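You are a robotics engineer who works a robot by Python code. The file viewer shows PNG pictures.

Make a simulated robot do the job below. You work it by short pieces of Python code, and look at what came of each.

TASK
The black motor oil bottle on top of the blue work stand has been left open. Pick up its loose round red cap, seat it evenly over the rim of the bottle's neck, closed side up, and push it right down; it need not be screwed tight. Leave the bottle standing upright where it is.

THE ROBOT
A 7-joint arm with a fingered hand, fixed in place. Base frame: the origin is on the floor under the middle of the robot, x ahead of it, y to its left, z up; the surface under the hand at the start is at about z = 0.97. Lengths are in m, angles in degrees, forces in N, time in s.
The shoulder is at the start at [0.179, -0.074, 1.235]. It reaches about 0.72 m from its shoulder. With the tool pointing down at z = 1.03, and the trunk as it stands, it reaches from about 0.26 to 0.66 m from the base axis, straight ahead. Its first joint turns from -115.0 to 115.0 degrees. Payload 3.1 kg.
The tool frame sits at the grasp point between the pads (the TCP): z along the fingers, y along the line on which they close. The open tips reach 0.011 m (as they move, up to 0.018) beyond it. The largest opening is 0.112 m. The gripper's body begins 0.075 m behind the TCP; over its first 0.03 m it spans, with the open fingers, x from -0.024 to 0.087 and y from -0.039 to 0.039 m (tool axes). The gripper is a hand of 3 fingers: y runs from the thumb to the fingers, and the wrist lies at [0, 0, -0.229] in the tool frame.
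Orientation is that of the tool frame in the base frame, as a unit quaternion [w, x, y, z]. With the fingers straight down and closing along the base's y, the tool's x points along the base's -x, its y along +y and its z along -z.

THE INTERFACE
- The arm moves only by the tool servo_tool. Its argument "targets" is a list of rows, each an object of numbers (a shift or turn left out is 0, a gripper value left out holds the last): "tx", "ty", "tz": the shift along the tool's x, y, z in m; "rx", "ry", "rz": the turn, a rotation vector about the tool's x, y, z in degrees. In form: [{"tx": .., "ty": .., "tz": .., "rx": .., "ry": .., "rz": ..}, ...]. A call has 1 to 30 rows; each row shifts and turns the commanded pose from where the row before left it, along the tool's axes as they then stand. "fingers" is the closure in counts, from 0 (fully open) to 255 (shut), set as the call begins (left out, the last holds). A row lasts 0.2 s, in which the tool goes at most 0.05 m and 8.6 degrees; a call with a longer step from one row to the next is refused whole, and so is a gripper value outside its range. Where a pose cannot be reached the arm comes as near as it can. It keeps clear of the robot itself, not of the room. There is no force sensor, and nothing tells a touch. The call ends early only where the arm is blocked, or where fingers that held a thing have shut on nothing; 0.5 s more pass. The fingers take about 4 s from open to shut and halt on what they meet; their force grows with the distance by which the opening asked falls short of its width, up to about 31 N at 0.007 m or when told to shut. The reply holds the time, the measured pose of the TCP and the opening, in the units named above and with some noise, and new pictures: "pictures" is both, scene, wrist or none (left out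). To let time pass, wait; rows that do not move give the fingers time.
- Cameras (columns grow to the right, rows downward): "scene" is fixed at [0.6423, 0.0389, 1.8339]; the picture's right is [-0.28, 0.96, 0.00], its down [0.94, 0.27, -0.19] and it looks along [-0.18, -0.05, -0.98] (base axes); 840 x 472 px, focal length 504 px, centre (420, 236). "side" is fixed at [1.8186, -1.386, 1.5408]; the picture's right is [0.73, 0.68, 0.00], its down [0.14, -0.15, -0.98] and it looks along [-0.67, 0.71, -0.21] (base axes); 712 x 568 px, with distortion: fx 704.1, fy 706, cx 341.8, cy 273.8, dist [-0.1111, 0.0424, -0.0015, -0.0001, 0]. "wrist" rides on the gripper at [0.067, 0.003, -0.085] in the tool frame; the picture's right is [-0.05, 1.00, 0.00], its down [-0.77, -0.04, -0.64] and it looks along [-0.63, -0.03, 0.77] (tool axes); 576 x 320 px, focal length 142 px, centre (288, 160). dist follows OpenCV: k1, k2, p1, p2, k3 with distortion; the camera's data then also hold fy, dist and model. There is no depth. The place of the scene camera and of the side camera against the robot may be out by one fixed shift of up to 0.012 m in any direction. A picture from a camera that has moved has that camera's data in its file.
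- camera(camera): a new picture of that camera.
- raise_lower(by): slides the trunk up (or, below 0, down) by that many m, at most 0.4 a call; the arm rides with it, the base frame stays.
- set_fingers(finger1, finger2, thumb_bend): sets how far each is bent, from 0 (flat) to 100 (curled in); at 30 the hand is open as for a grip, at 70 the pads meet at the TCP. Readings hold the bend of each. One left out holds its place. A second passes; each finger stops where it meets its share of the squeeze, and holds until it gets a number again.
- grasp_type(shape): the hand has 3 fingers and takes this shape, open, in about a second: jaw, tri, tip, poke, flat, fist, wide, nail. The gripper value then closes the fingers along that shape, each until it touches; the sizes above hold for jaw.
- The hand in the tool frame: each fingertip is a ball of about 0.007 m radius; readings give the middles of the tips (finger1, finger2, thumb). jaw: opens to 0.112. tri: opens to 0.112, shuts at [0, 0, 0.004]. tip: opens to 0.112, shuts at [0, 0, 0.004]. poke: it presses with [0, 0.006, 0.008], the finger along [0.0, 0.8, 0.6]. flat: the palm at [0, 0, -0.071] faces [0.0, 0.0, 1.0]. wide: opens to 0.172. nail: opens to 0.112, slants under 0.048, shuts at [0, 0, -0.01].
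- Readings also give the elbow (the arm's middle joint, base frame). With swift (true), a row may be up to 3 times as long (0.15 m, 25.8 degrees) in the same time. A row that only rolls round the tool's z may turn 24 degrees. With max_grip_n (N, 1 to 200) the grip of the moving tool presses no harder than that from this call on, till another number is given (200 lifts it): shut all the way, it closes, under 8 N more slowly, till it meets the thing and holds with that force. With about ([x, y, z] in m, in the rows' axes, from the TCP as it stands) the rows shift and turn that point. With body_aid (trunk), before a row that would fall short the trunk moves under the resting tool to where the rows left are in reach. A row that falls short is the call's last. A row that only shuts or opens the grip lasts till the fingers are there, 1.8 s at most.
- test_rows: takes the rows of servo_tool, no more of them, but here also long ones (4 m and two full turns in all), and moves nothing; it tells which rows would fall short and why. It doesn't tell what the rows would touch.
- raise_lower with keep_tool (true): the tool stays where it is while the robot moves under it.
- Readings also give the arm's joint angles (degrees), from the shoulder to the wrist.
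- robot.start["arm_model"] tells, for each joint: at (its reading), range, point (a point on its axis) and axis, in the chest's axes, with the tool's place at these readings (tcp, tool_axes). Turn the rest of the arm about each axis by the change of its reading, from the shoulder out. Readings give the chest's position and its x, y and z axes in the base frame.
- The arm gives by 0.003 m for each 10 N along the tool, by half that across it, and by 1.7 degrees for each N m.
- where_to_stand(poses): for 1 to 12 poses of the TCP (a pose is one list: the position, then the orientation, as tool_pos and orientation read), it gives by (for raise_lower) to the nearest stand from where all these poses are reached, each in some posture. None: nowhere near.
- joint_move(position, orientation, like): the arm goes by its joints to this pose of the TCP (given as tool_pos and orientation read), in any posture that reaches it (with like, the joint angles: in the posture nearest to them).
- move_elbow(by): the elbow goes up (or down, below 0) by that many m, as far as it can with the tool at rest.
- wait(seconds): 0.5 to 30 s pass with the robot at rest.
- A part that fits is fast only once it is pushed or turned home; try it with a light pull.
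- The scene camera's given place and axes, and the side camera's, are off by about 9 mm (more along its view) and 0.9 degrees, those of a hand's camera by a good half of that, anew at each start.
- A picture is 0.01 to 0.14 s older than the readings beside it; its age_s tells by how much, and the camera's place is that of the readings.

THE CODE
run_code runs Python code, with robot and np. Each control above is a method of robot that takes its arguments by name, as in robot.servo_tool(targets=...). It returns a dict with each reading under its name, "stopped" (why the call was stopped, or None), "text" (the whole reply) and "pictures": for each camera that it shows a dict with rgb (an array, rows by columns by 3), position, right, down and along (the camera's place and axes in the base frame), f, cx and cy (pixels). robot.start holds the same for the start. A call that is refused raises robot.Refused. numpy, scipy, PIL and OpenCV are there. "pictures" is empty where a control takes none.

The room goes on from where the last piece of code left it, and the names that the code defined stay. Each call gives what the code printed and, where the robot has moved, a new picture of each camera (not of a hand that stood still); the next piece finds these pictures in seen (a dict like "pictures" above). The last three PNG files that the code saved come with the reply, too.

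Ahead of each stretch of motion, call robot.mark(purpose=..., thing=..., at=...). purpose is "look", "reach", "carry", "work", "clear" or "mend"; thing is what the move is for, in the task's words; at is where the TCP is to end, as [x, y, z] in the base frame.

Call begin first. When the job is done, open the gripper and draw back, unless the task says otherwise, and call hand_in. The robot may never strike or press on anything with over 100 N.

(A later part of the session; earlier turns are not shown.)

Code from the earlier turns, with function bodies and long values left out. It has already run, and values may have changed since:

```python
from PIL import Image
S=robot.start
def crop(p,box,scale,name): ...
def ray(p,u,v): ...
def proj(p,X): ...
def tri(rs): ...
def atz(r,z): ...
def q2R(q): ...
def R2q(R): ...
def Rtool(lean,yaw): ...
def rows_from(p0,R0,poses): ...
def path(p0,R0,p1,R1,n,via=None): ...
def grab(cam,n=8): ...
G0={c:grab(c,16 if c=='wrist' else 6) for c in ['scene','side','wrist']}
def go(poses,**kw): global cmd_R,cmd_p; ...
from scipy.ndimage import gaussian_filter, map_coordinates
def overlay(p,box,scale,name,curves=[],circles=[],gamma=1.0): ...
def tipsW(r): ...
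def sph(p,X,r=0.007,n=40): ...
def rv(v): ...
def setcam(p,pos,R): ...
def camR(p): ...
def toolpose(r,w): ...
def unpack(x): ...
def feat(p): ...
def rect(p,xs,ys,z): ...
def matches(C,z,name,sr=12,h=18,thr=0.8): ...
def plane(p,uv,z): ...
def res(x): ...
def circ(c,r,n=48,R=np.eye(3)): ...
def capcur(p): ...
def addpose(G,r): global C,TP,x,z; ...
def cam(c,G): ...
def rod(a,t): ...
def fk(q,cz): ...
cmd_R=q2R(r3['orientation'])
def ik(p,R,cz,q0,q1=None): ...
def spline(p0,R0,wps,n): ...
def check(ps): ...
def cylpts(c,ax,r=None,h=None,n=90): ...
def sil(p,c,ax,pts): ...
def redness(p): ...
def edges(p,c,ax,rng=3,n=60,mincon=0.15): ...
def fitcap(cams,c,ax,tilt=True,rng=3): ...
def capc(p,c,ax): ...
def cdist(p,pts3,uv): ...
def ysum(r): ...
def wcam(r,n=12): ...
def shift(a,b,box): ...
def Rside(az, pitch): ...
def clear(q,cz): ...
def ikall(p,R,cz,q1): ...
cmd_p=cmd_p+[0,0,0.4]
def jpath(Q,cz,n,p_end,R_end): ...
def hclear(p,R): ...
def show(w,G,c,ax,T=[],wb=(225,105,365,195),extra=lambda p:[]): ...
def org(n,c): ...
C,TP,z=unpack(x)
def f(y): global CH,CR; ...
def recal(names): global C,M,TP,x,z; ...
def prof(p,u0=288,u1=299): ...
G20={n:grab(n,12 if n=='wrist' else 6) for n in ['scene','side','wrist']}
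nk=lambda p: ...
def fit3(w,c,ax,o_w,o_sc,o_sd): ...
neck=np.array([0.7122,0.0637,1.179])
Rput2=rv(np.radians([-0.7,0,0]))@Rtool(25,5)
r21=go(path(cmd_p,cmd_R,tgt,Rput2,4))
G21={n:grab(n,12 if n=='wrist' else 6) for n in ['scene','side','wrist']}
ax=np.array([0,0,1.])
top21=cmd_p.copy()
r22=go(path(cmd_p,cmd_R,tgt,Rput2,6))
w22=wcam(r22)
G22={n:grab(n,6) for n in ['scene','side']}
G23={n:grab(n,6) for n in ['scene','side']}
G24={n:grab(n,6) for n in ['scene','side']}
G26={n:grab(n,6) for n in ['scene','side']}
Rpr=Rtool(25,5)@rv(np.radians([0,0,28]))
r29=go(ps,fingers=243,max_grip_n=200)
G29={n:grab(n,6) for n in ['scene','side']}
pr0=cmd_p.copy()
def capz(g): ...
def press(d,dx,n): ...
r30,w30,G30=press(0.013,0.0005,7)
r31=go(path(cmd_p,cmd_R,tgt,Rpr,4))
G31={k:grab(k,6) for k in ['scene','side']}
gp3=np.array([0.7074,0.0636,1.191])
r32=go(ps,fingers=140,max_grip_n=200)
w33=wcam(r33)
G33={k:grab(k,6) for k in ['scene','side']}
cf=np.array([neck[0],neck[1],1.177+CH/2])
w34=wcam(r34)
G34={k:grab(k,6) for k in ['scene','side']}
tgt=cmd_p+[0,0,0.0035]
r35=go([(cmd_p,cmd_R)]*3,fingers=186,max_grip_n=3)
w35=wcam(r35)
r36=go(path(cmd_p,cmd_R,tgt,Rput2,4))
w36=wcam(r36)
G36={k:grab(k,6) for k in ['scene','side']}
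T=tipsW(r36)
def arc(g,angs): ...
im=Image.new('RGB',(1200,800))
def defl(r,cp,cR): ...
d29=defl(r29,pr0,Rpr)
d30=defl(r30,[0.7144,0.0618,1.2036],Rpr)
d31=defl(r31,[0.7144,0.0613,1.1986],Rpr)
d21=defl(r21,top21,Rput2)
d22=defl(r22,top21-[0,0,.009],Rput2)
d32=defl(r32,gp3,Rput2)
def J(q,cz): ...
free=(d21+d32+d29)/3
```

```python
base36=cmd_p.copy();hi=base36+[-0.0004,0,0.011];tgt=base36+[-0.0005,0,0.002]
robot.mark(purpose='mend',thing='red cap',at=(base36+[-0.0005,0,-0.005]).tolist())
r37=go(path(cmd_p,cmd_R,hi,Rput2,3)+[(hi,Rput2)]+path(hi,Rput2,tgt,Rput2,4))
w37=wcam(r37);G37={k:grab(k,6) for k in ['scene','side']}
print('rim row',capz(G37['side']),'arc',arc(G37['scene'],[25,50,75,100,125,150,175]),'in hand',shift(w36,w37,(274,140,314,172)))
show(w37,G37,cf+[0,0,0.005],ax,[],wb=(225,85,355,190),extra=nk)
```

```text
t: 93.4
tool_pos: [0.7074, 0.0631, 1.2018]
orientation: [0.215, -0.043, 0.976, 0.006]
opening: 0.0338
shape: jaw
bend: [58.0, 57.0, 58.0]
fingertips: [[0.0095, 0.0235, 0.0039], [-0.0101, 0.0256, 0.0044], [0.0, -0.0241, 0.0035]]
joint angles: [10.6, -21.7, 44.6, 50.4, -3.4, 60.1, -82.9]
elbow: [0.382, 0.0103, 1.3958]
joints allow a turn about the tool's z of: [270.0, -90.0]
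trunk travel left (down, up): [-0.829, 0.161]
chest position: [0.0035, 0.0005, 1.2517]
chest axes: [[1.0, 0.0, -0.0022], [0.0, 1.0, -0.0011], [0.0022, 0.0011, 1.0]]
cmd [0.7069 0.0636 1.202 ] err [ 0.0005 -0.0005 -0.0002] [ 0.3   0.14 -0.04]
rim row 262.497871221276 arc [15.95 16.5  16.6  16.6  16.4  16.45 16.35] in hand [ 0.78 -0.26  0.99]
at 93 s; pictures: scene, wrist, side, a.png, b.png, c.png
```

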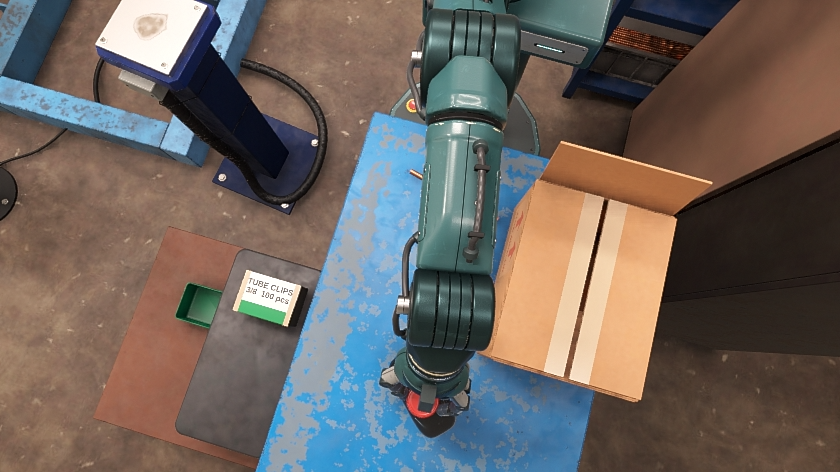

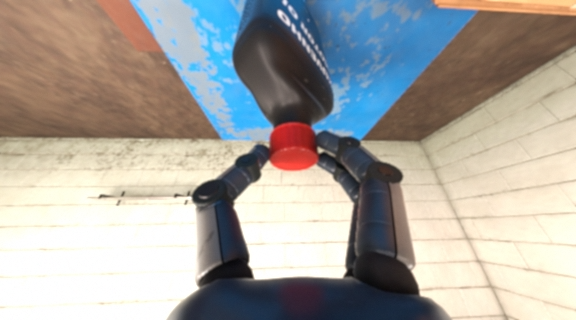

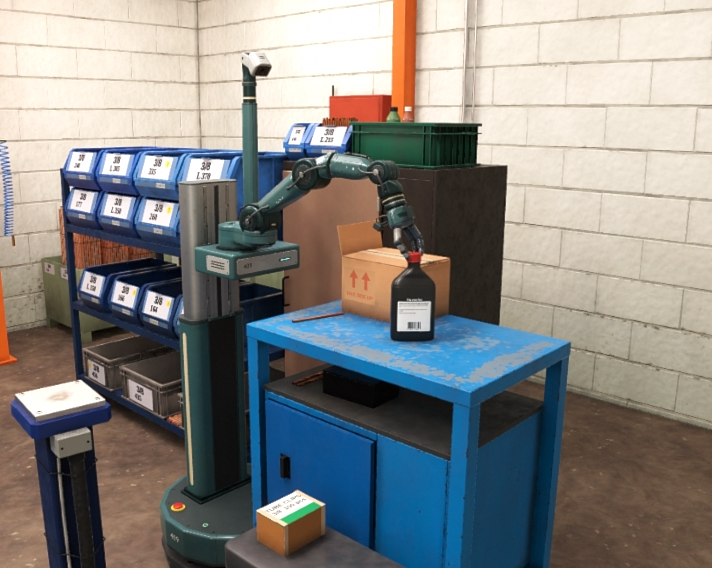

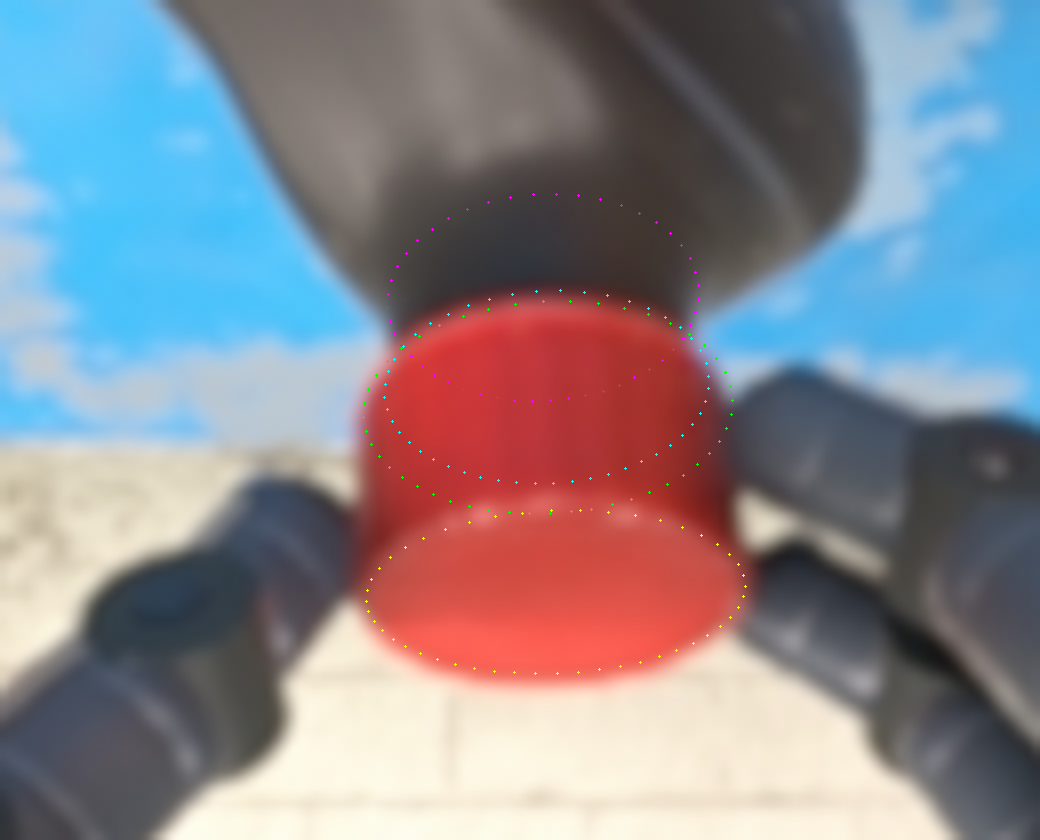

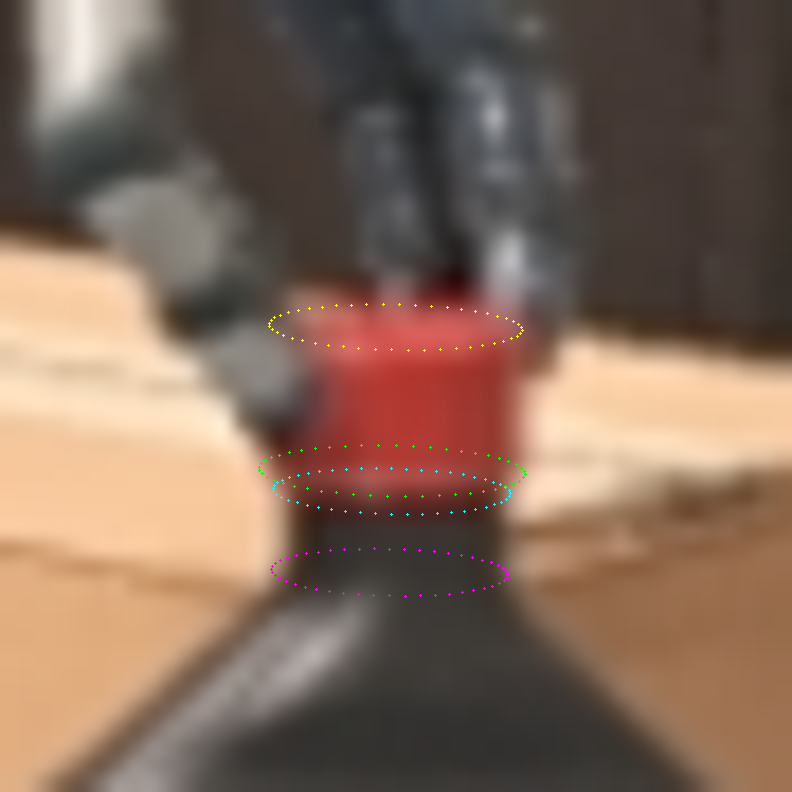

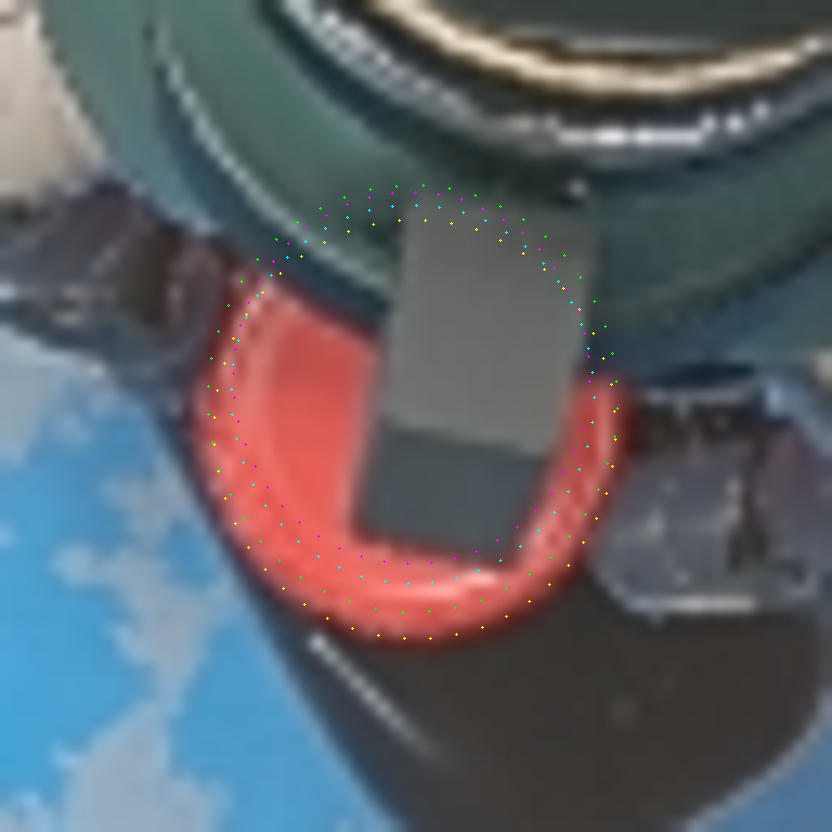

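```python
Rput3=rv(np.radians([-0.7,0,0]))@Rtool(24,5)
a=cmd_p+[0.0011,0.0001,-0.001];tgt=a+[0,0,-0.0085]
robot.mark(purpose='carry',thing='red cap',at=tgt.tolist())
r38=go([(a,Rput3)]+path(a,Rput3,tgt,Rput3,6))
w38=wcam(r38);G38={k:grab(k,6) for k in ['scene','side']}
print('rim row',capz(G38['side']),'arc',arc(G38['scene'],[25,50,75,100,125,150,175]),'in hand',shift(w37,w38,(274,140,314,172)))
show(w38,G38,cf,ax,[],wb=(225,85,355,190),extra=nk)
```

```text
t: 95.1
tool_pos: [0.7068, 0.0645, 1.1927]
orientation: [0.209, -0.044, 0.977, 0.005]
opening: 0.0338
shape: jaw
bend: [58.0, 57.0, 58.0]
fingertips: [[0.0095, 0.0235, 0.0039], [-0.01, 0.0243, 0.0047], [0.0, -0.0241, 0.0035]]
joint angles: [9.9, -20.9, 46.2, 49.2, -3.5, 60.7, -83.0]
elbow: [0.3882, 0.0123, 1.3924]
joints allow a turn about the tool's z of: [270.0, -90.0]
trunk travel left (down, up): [-0.829, 0.161]
chest position: [0.0025, 0.0009, 1.2523]
chest axes: [[1.0, -0.0001, -0.0016], [0.0001, 1.0, -0.0008], [0.0016, 0.0008, 1.0]]
cmd [0.708  0.0637 1.1925] err [-0.0012  0.0008  0.0002] [ 0.22 -0.17  0.05]
rim row 264.6571705043316 arc [16.2  16.9  16.9  16.95 16.65 16.6  16.25] in hand [-0.11  3.02  0.97]
at 95 s; pictures: scene, wrist, side, a.png, b.png, c.png
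```

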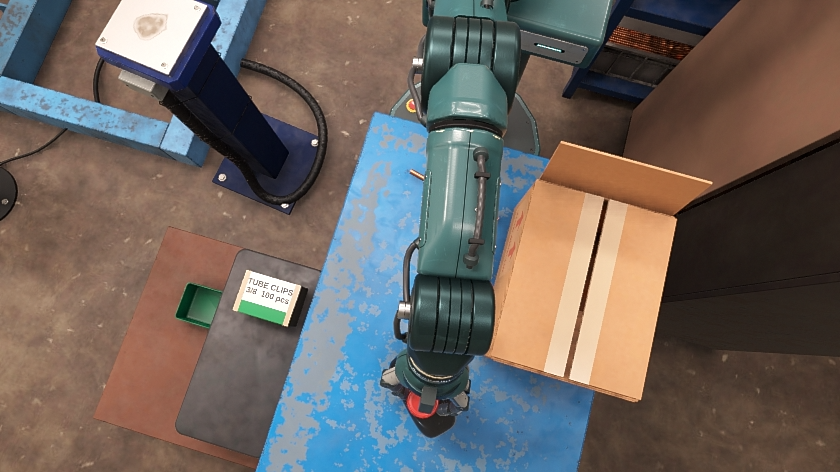

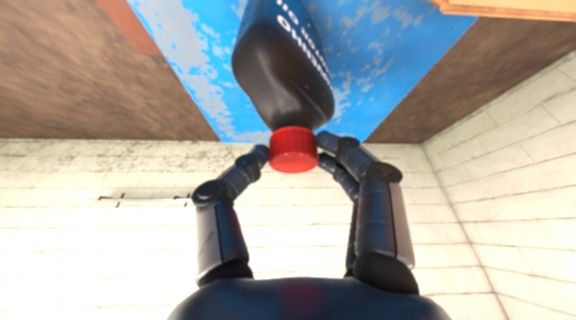

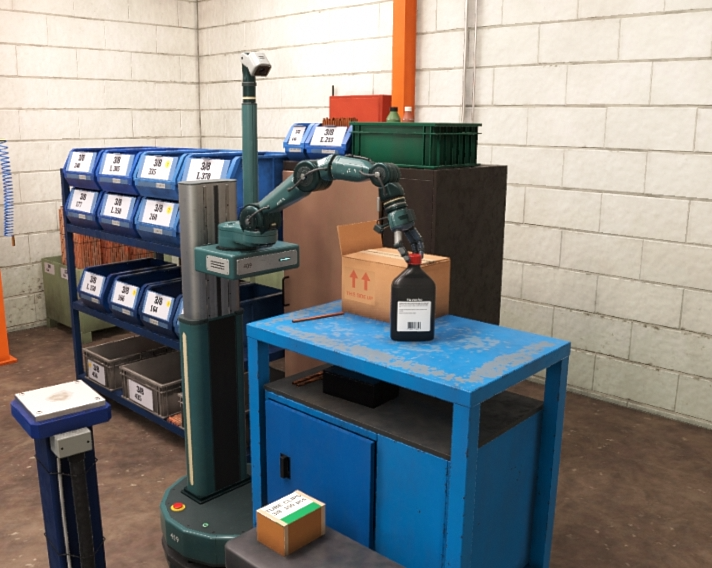

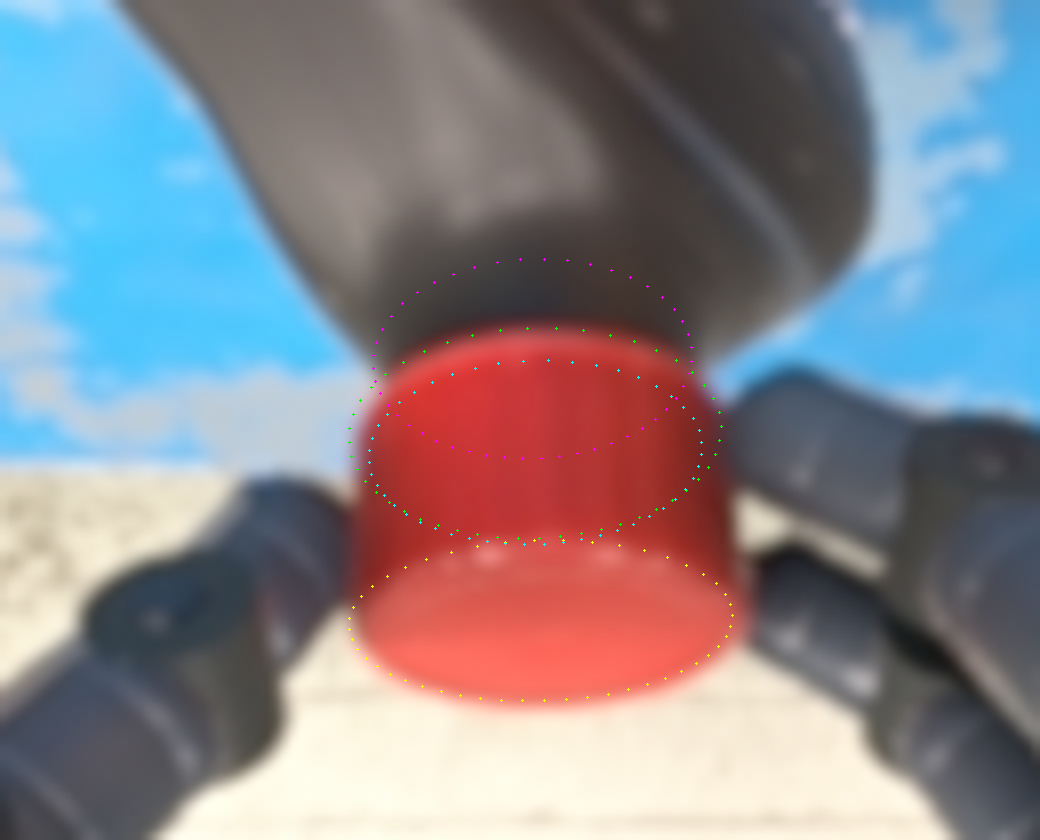

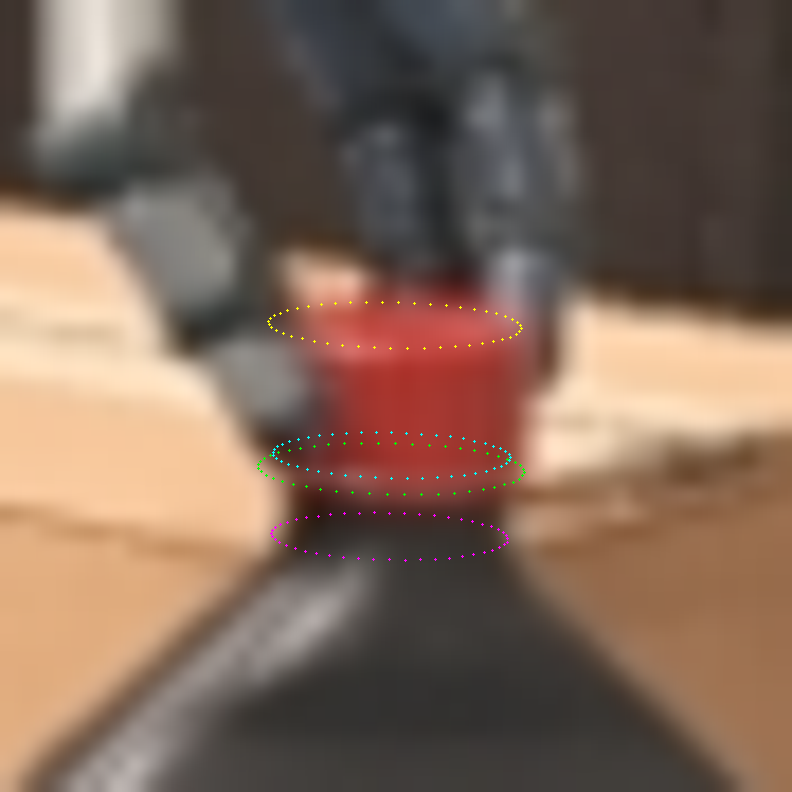

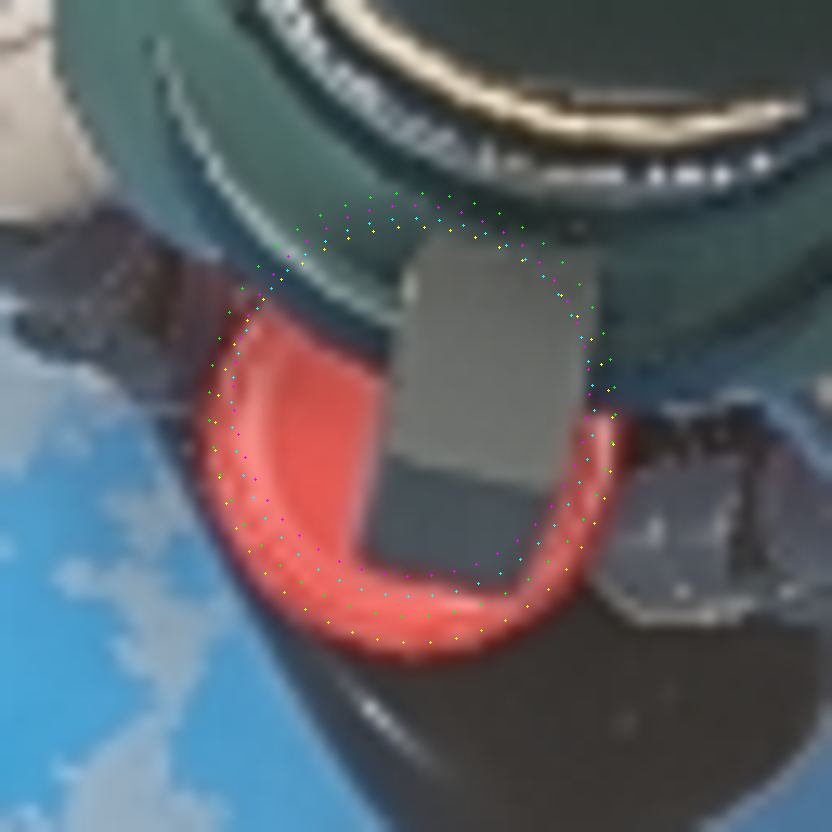

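```python
tgt=np.array([0.7085,0.0635,1.223])
robot.mark(purpose='work',thing='red cap',at=(pr0+[0,0,-0.003]).tolist())
r=go([(cmd_p,cmd_R)]*2+path(cmd_p,cmd_R,tgt,Rput2,5),fingers=150,max_grip_n=200)
hv=pr0+[0.0005,0,0.004]
r39=go(path(cmd_p,cmd_R,hv,Rpr,9),fingers=243)
G39={k:grab(k,6) for k in ['scene','side']};T=tipsW(r39);print(T,(T[0]+T[2])/2,capz(G39['side']))
assert abs(capz(G39['side'])-264.64)<0.15 and np.linalg.norm(((T[0]+T[2])/2-neck)[:2])<0.003
def press2(d,n):
    o=max(d-0.002,0)
    r=go(path(cmd_p,cmd_R,pr0+[0.0005+0.16*o,0.01*o,-d],Rpr,n))
    w=wcam(r);G={k:grab(k,6) for k in ['scene','side']};T=tipsW(r)
    print('tips',T[0],T[2],'rim row',capz(G['side']),'bottle',shift(G0['side'],G['side'],(388,272,440,300)),shift(G0['scene'],G['scene'],(420,433,446,442)))
    show(w,G,cf,ax,T,wb=(225,85,355,190),extra=nk);return r,w,G
r40,w40,G40=press2(0.023,10)
```

```text
t: 97.8
tool_pos: [0.7101, 0.0644, 1.2217]
orientation: [0.216, -0.042, 0.975, 0.004]
opening: 0.0451
shape: jaw
bend: [54.0, 54.0, 54.0]
fingertips: [[0.0105, 0.0304, 0.0051], [-0.0096, 0.0308, 0.0039], [-0.0003, -0.0298, 0.0035]]
joint angles: [7.8, -18.1, 45.4, 43.4, -2.9, 66.3, -84.2]
elbow: [0.385, 0.0157, 1.3933]
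joints allow a turn about the tool's z of: [260.0, -90.0]
trunk travel left (down, up): [-0.829, 0.161]
chest position: [0.0033, 0.0012, 1.2523]
chest axes: [[1.0, 0.0, -0.0022], [0.0, 1.0, -0.0012], [0.0022, 0.0012, 1.0]]
cmd [0.7085 0.0635 1.223 ] err [ 0.0016  0.0009 -0.0013] [ 0.11 -0.01 -0.2 ]
t: 100.0
tool_pos: [0.7149, 0.0613, 1.2195]
orientation: [0.208, 0.196, 0.956, 0.063]
opening: 0.0052
shape: jaw
bend: [68.0, 68.0, 68.0]
fingertips: [[0.0099, 0.0083, 0.0039], [-0.0095, 0.0094, 0.0053], [-0.0005, -0.0092, 0.0025]]
joint angles: [4.2, -12.5, 46.7, 41.8, -1.3, 66.4, -58.3]
elbow: [0.3928, 0.0183, 1.3878]
joints allow a turn about the tool's z of: [240.0, -110.0]
trunk travel left (down, up): [-0.829, 0.161]
chest position: [0.0032, 0.0012, 1.2523]
chest axes: [[1.0, 0.0, -0.0022], [0.0, 1.0, -0.0011], [0.0022, 0.0011, 1.0]]
cmd [0.7144 0.0617 1.2206] err [ 0.0005 -0.0004 -0.0011] [ 0.19 -0.09 -0.13]
[[0.7112 0.073  1.214 ]
 [0.7284 0.0663 1.2201]
 [0.7132 0.0528 1.2156]] [0.7122 0.0629 1.2148] 264.65139205753803
t: 103.2
tool_pos: [0.7178, 0.0614, 1.2165]
orientation: [0.22, 0.197, 0.953, 0.066]
opening: 0.0046
shape: jaw
bend: [68.0, 68.0, 68.0]
fingertips: [[0.0099, 0.0083, 0.0039], [-0.0095, 0.0094, 0.0053], [0.0002, -0.0135, 0.0048]]
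joint angles: [4.9, -13.4, 46.1, 44.5, -1.5, 62.7, -57.9]
elbow: [0.3914, 0.0161, 1.3936]
joints allow a turn about the tool's z of: [240.0, -110.0]
trunk travel left (down, up): [-0.829, 0.161]
chest position: [0.0013, 0.0013, 1.2508]
chest axes: [[1.0, 0.0001, -0.0009], [-0.0001, 1.0, -0.0011], [0.0009, 0.0011, 1.0]]
stopped in row 10: the arm was blocked; the commanded pose is now the measured one
cmd [0.7178 0.0619 1.1936] err [ 0.     -0.0005  0.0229] [ 0.3  -1.54 -0.32]
tips [0.7142 0.0731 1.2109] [0.7151 0.0493 1.2093] rim row 265.1758807897568 bottle [0.21 0.12 1.  ] [-0.74  1.    0.89]
at 103 s; pictures: scene, wrist, side, a.png, b.png, c.png
```

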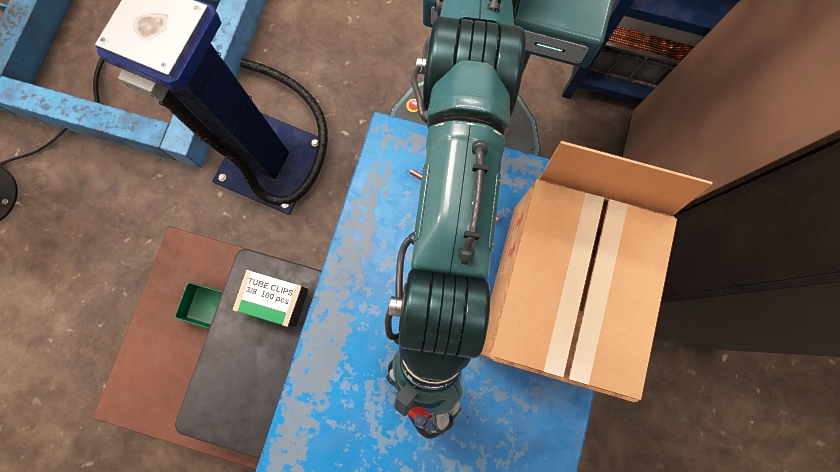

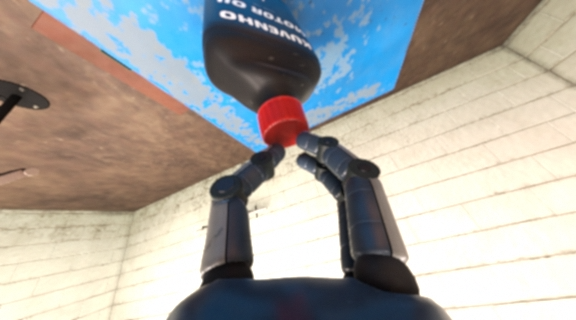

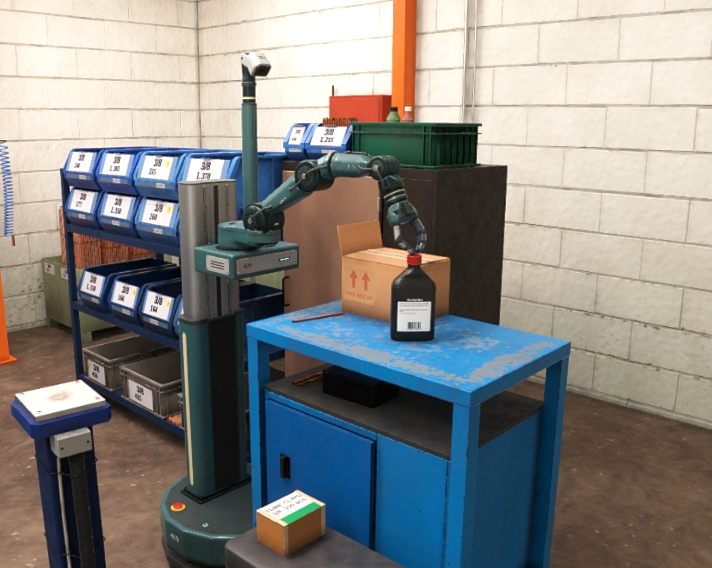

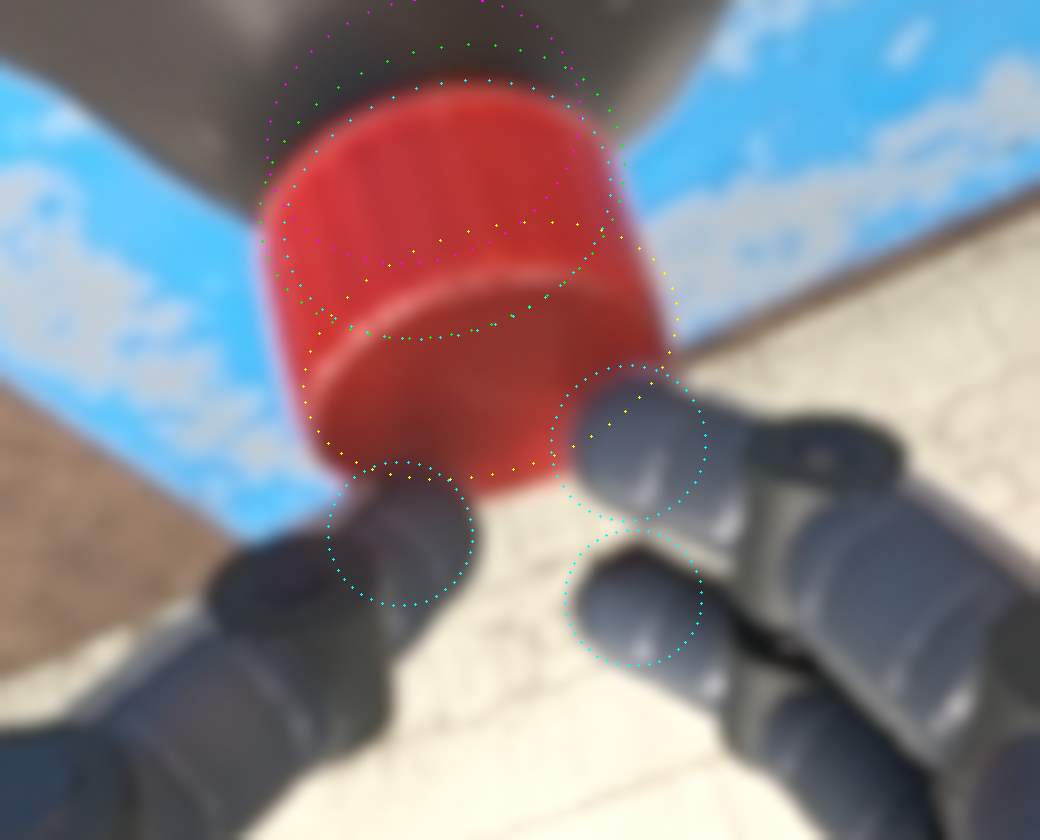

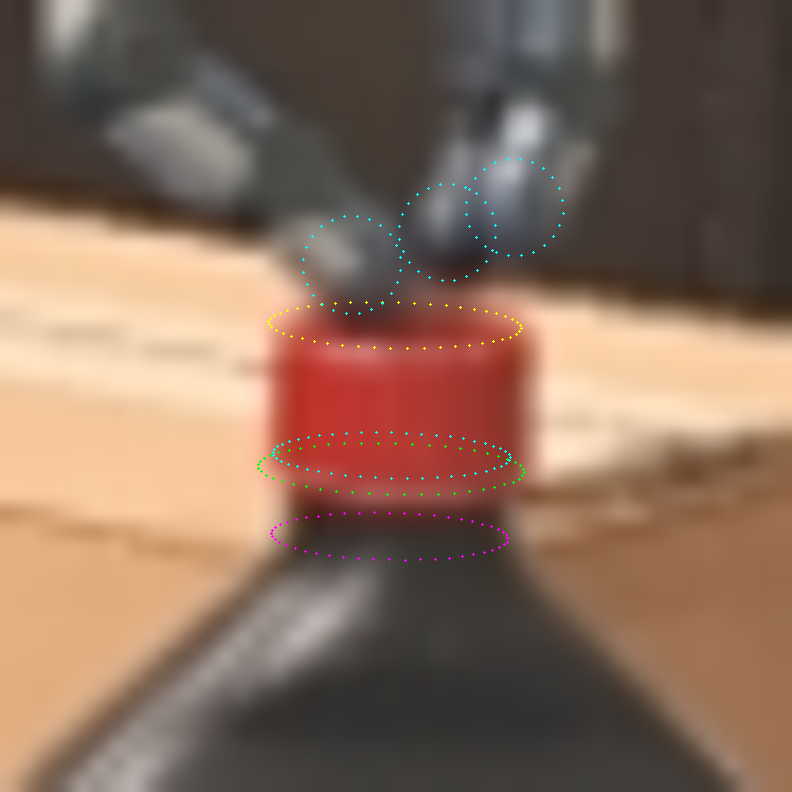

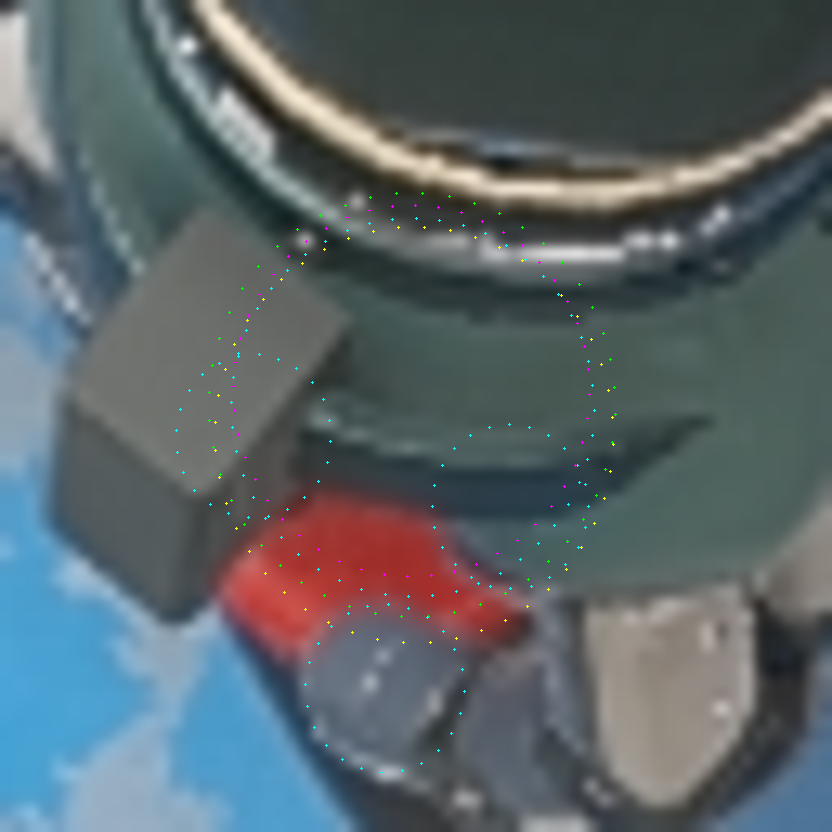

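```python
cmd_p=np.array(r40['tool_pos']);cmd_R=q2R(r40['orientation'])
tgt=np.array([0.7135,0.0622,1.224])
robot.mark(purpose='clear',thing='red cap',at=tgt.tolist())
r41=go(path(cmd_p,cmd_R,tgt,Rpr,5,via=[[0.715,0.0622,1.217]]))
w41=wcam(r41);G41={k:grab(k,6) for k in ['scene','side']}
print('rim row',capz(G41['side']),'bottle',shift(G0['side'],G41['side'],(388,272,440,300)),shift(G0['side'],G41['side'],(394,300,434,334)),shift(G0['scene'],G41['scene'],(420,433,446,442)),'cap',shift(G23['side'],G41['side'],(404,258,425,270)),shift(G39['side'],G41['side'],(404,258,425,270)))
def stripes(g,v0,v1):
    a=g['avg'][v0:v1,255:335,0].mean(0);return a
im=Image.new('RGB',(1120,900))
for i,(g,v) in enumerate([(w22,138),(w33,138),(w34,131),(w35,131),(w36,131),(w38,134)]):
    a=g['avg'][v:v+10,255:335,0];h=a-gaussian_filter(a,(0,2.5));h=np.clip(128+h*14,0,255).astype(np.uint8)
    im.paste(Image.fromarray(h).resize((1120,140),Image.BICUBIC).convert('RGB'),(0,150*i))
im.save('a.png')
overlay(cam('side',G41),(392,237,436,281),18,'b.png',capc(C['side'],cf,ax),gamma=.8)
for a,b in [(w33,w34),(w34,w35),(w35,w36),(w36,w37),(w33,w37)]:
    print('thumb',shift(a,b,(236,152,260,172)),'f1',shift(a,b,(336,138,362,156)),'f2',shift(a,b,(322,156,342,176)))
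```

```text
t: 104.6
tool_pos: [0.7158, 0.0633, 1.2232]
orientation: [0.204, 0.194, 0.957, 0.064]
opening: 0.0057
shape: jaw
bend: [68.0, 68.0, 67.0]
fingertips: [[0.0099, 0.0083, 0.0039], [-0.0095, 0.0094, 0.0053], [0.0002, -0.0105, 0.0029]]
joint angles: [3.2, -11.2, 47.7, 38.9, -0.8, 68.7, -59.0]
elbow: [0.3969, 0.0198, 1.3859]
joints allow a turn about the tool's z of: [240.0, -110.0]
trunk travel left (down, up): [-0.829, 0.161]
chest position: [0.0028, 0.002, 1.2507]
chest axes: [[1.0, 0.0, -0.0024], [0.0, 1.0, -0.0015], [0.0024, 0.0015, 1.0]]
cmd [0.7135 0.0622 1.224 ] err [ 0.0023  0.0011 -0.0008] [0.34 0.33 0.16]
rim row 264.6554968506098 bottle [ 0.04 -0.01  1.  ] [0.03 0.01 1.  ] [0.08 0.13 0.97] cap [0.08 0.03 1.  ] [-0.01 -0.01  1.  ]
thumb [0.16 0.05 1.  ] f1 [0.49 0.14 0.94] f2 [ 0.41 -0.41  0.99]
thumb [ 0.61 -0.42  0.99] f1 [-0.31  0.18  0.96] f2 [-0.28  0.34  1.  ]
thumb [-0.1  -0.13  1.  ] f1 [-0.2   0.11  0.98] f2 [-0.31  0.3   1.  ]
thumb [0.38 0.22 0.99] f1 [-0.11  0.13  0.98] f2 [ 0.07 -0.16  1.  ]
thumb [ 1.11 -0.16  0.99] f1 [-0.55 -0.11  0.94] f2 [-0.03 -0.05  0.99]
at 105 s; pictures: scene, wrist, side, a.png, b.png
```

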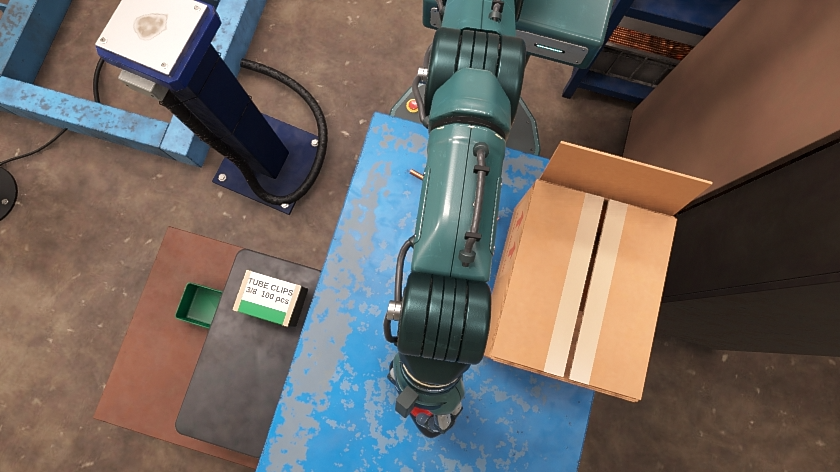

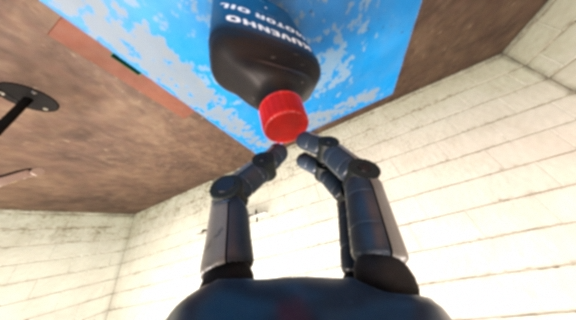

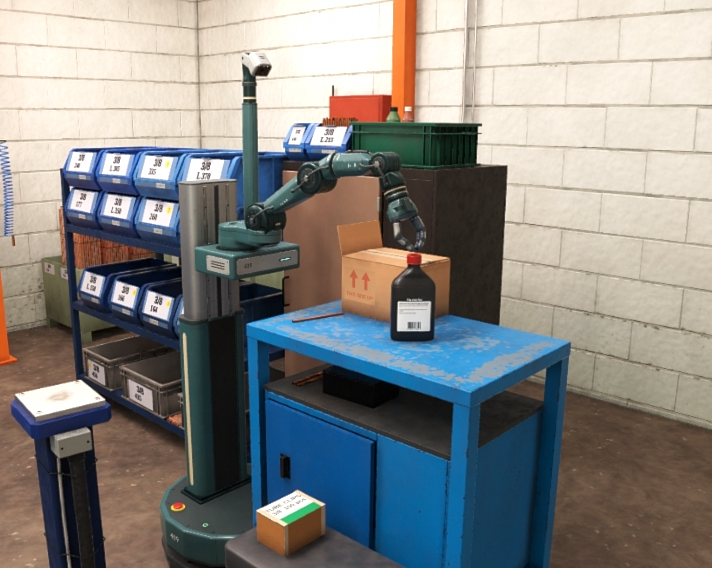

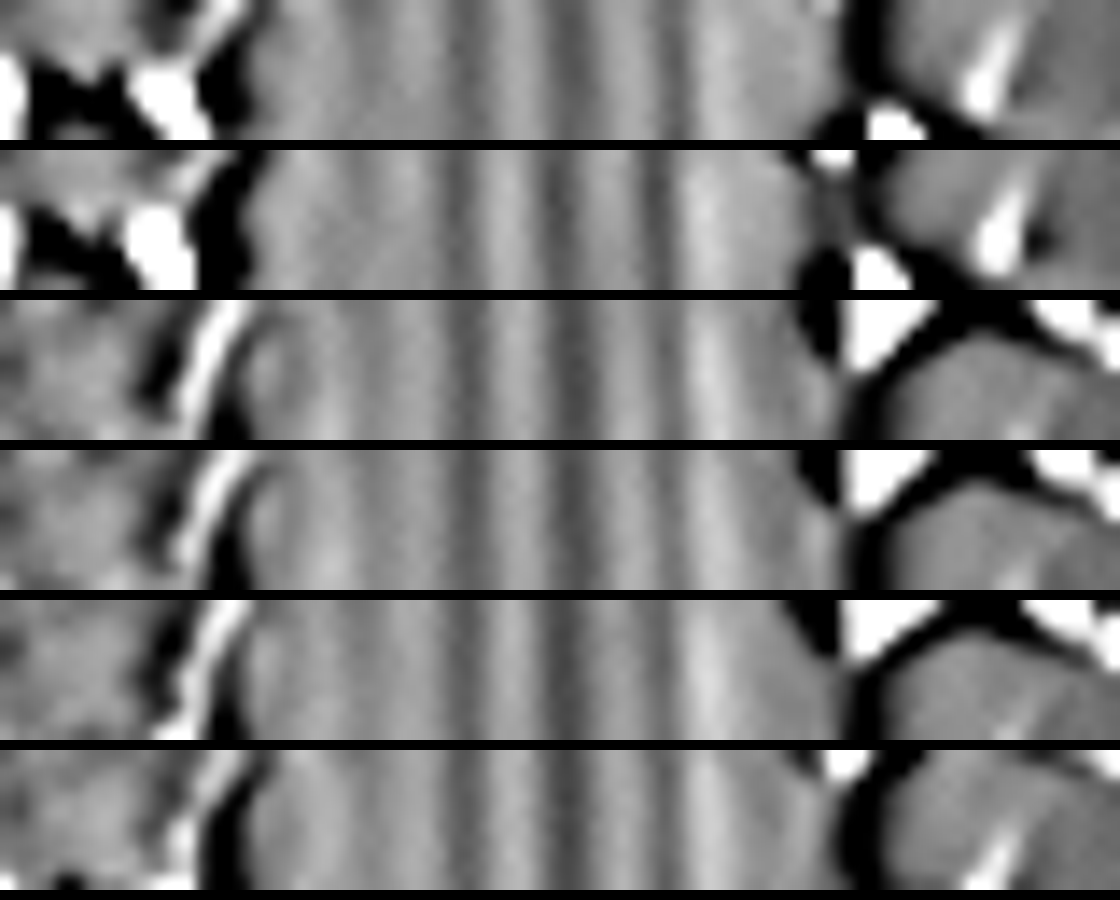

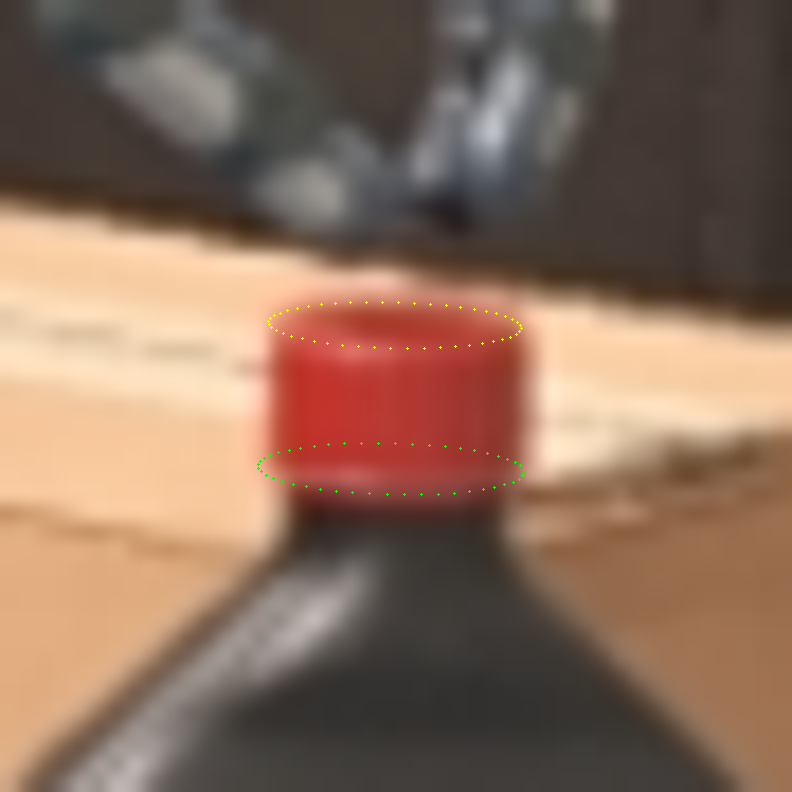

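```python
gp4=np.array([0.7078,0.0636,1.194])
robot.mark(purpose='work',thing='red cap',at=gp4.tolist())
over=np.array([0.7078,0.0636,1.222])
ps=path(cmd_p,cmd_R,over,Rput2,8)+path(over,Rput2,gp4,Rput2,6)
r42=go(ps,fingers=145,max_grip_n=200)
w42=wcam(r42);G42={k:grab(k,10) for k in ['scene','side']}
print('free arc',arc(G42['scene'],[25,50,75,100,125,150,175]),'cap vs earlier hold',shift(w38,w42,(276,140,312,176)))
r43=go([(cmd_p,cmd_R)]*5,fingers=180,max_grip_n=3)
w43=wcam(r43);G43={k:grab(k,10) for k in ['scene','side']}
print('grip arc',arc(G43['scene'],[25,50,75,100,125,150,175]),'cap moved in picture',shift(w42,w43,(276,140,312,176)),'bottle in picture',shift(w42,w43,(232,60,340,122)))
print('vs carrying grip: thumb',shift(w37,w43,(236,152,260,172)),'f1',shift(w37,w43,(336,138,362,156)),'f2',shift(w37,w43,(322,156,342,176)))
show(w43,G43,cf,ax,[],wb=(225,85,355,190),extra=nk)
```

```text
t: 107.7
tool_pos: [0.7085, 0.0636, 1.1937]
orientation: [0.214, -0.044, 0.976, 0.008]
opening: 0.0473
shape: jaw
bend: [53.0, 53.0, 53.0]
fingertips: [[0.0092, 0.0313, 0.0045], [-0.0099, 0.0295, 0.0048], [0.0005, -0.0307, 0.0043]]
joint angles: [9.9, -20.6, 45.3, 51.0, -2.9, 59.1, -83.6]
elbow: [0.3859, 0.0096, 1.394]
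joints allow a turn about the tool's z of: [270.0, -90.0]
trunk travel left (down, up): [-0.829, 0.161]
chest position: [0.0025, 0.0016, 1.2507]
chest axes: [[1.0, 0.0, -0.0022], [0.0, 1.0, -0.0011], [0.0022, 0.0011, 1.0]]
cmd [0.7078 0.0636 1.194 ] err [ 0.0007  0.     -0.0003] [0.49 0.26 0.12]
free arc [16.15 16.65 16.9  17.05 16.8  16.75 16.3 ] cap vs earlier hold [ 1.19 -0.26  0.99]
t: 109.5
tool_pos: [0.7085, 0.0635, 1.1937]
orientation: [0.214, -0.043, 0.976, 0.008]
opening: 0.0351
shape: jaw
bend: [58.0, 57.0, 58.0]
fingertips: [[0.0107, 0.0235, 0.0039], [-0.0108, 0.0246, 0.0053], [0.0005, -0.024, 0.0027]]
joint angles: [9.9, -20.6, 45.3, 50.9, -2.8, 59.1, -83.6]
elbow: [0.3897, 0.0118, 1.3921]
joints allow a turn about the tool's z of: [270.0, -90.0]
trunk travel left (down, up): [-0.829, 0.161]
chest position: [0.0026, 0.0018, 1.2507]
chest axes: [[1.0, 0.0, -0.0022], [0.0, 1.0, -0.0013], [0.0022, 0.0013, 1.0]]
cmd [0.7078 0.0636 1.194 ] err [ 0.0007 -0.0001 -0.0003] [0.52 0.26 0.01]
grip arc [16.05 16.55 16.9  17.05 16.85 16.85 16.4 ] cap moved in picture [-0.14  0.09  1.  ] bottle in picture [-0.02  0.06  1.  ]
vs carrying grip: thumb [0.1  0.16 0.99] f1 [1.4  0.36 0.96] f2 [0.18 0.05 1.  ]
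at 110 s; pictures: scene, wrist, side, a.png, b.png, c.png
```

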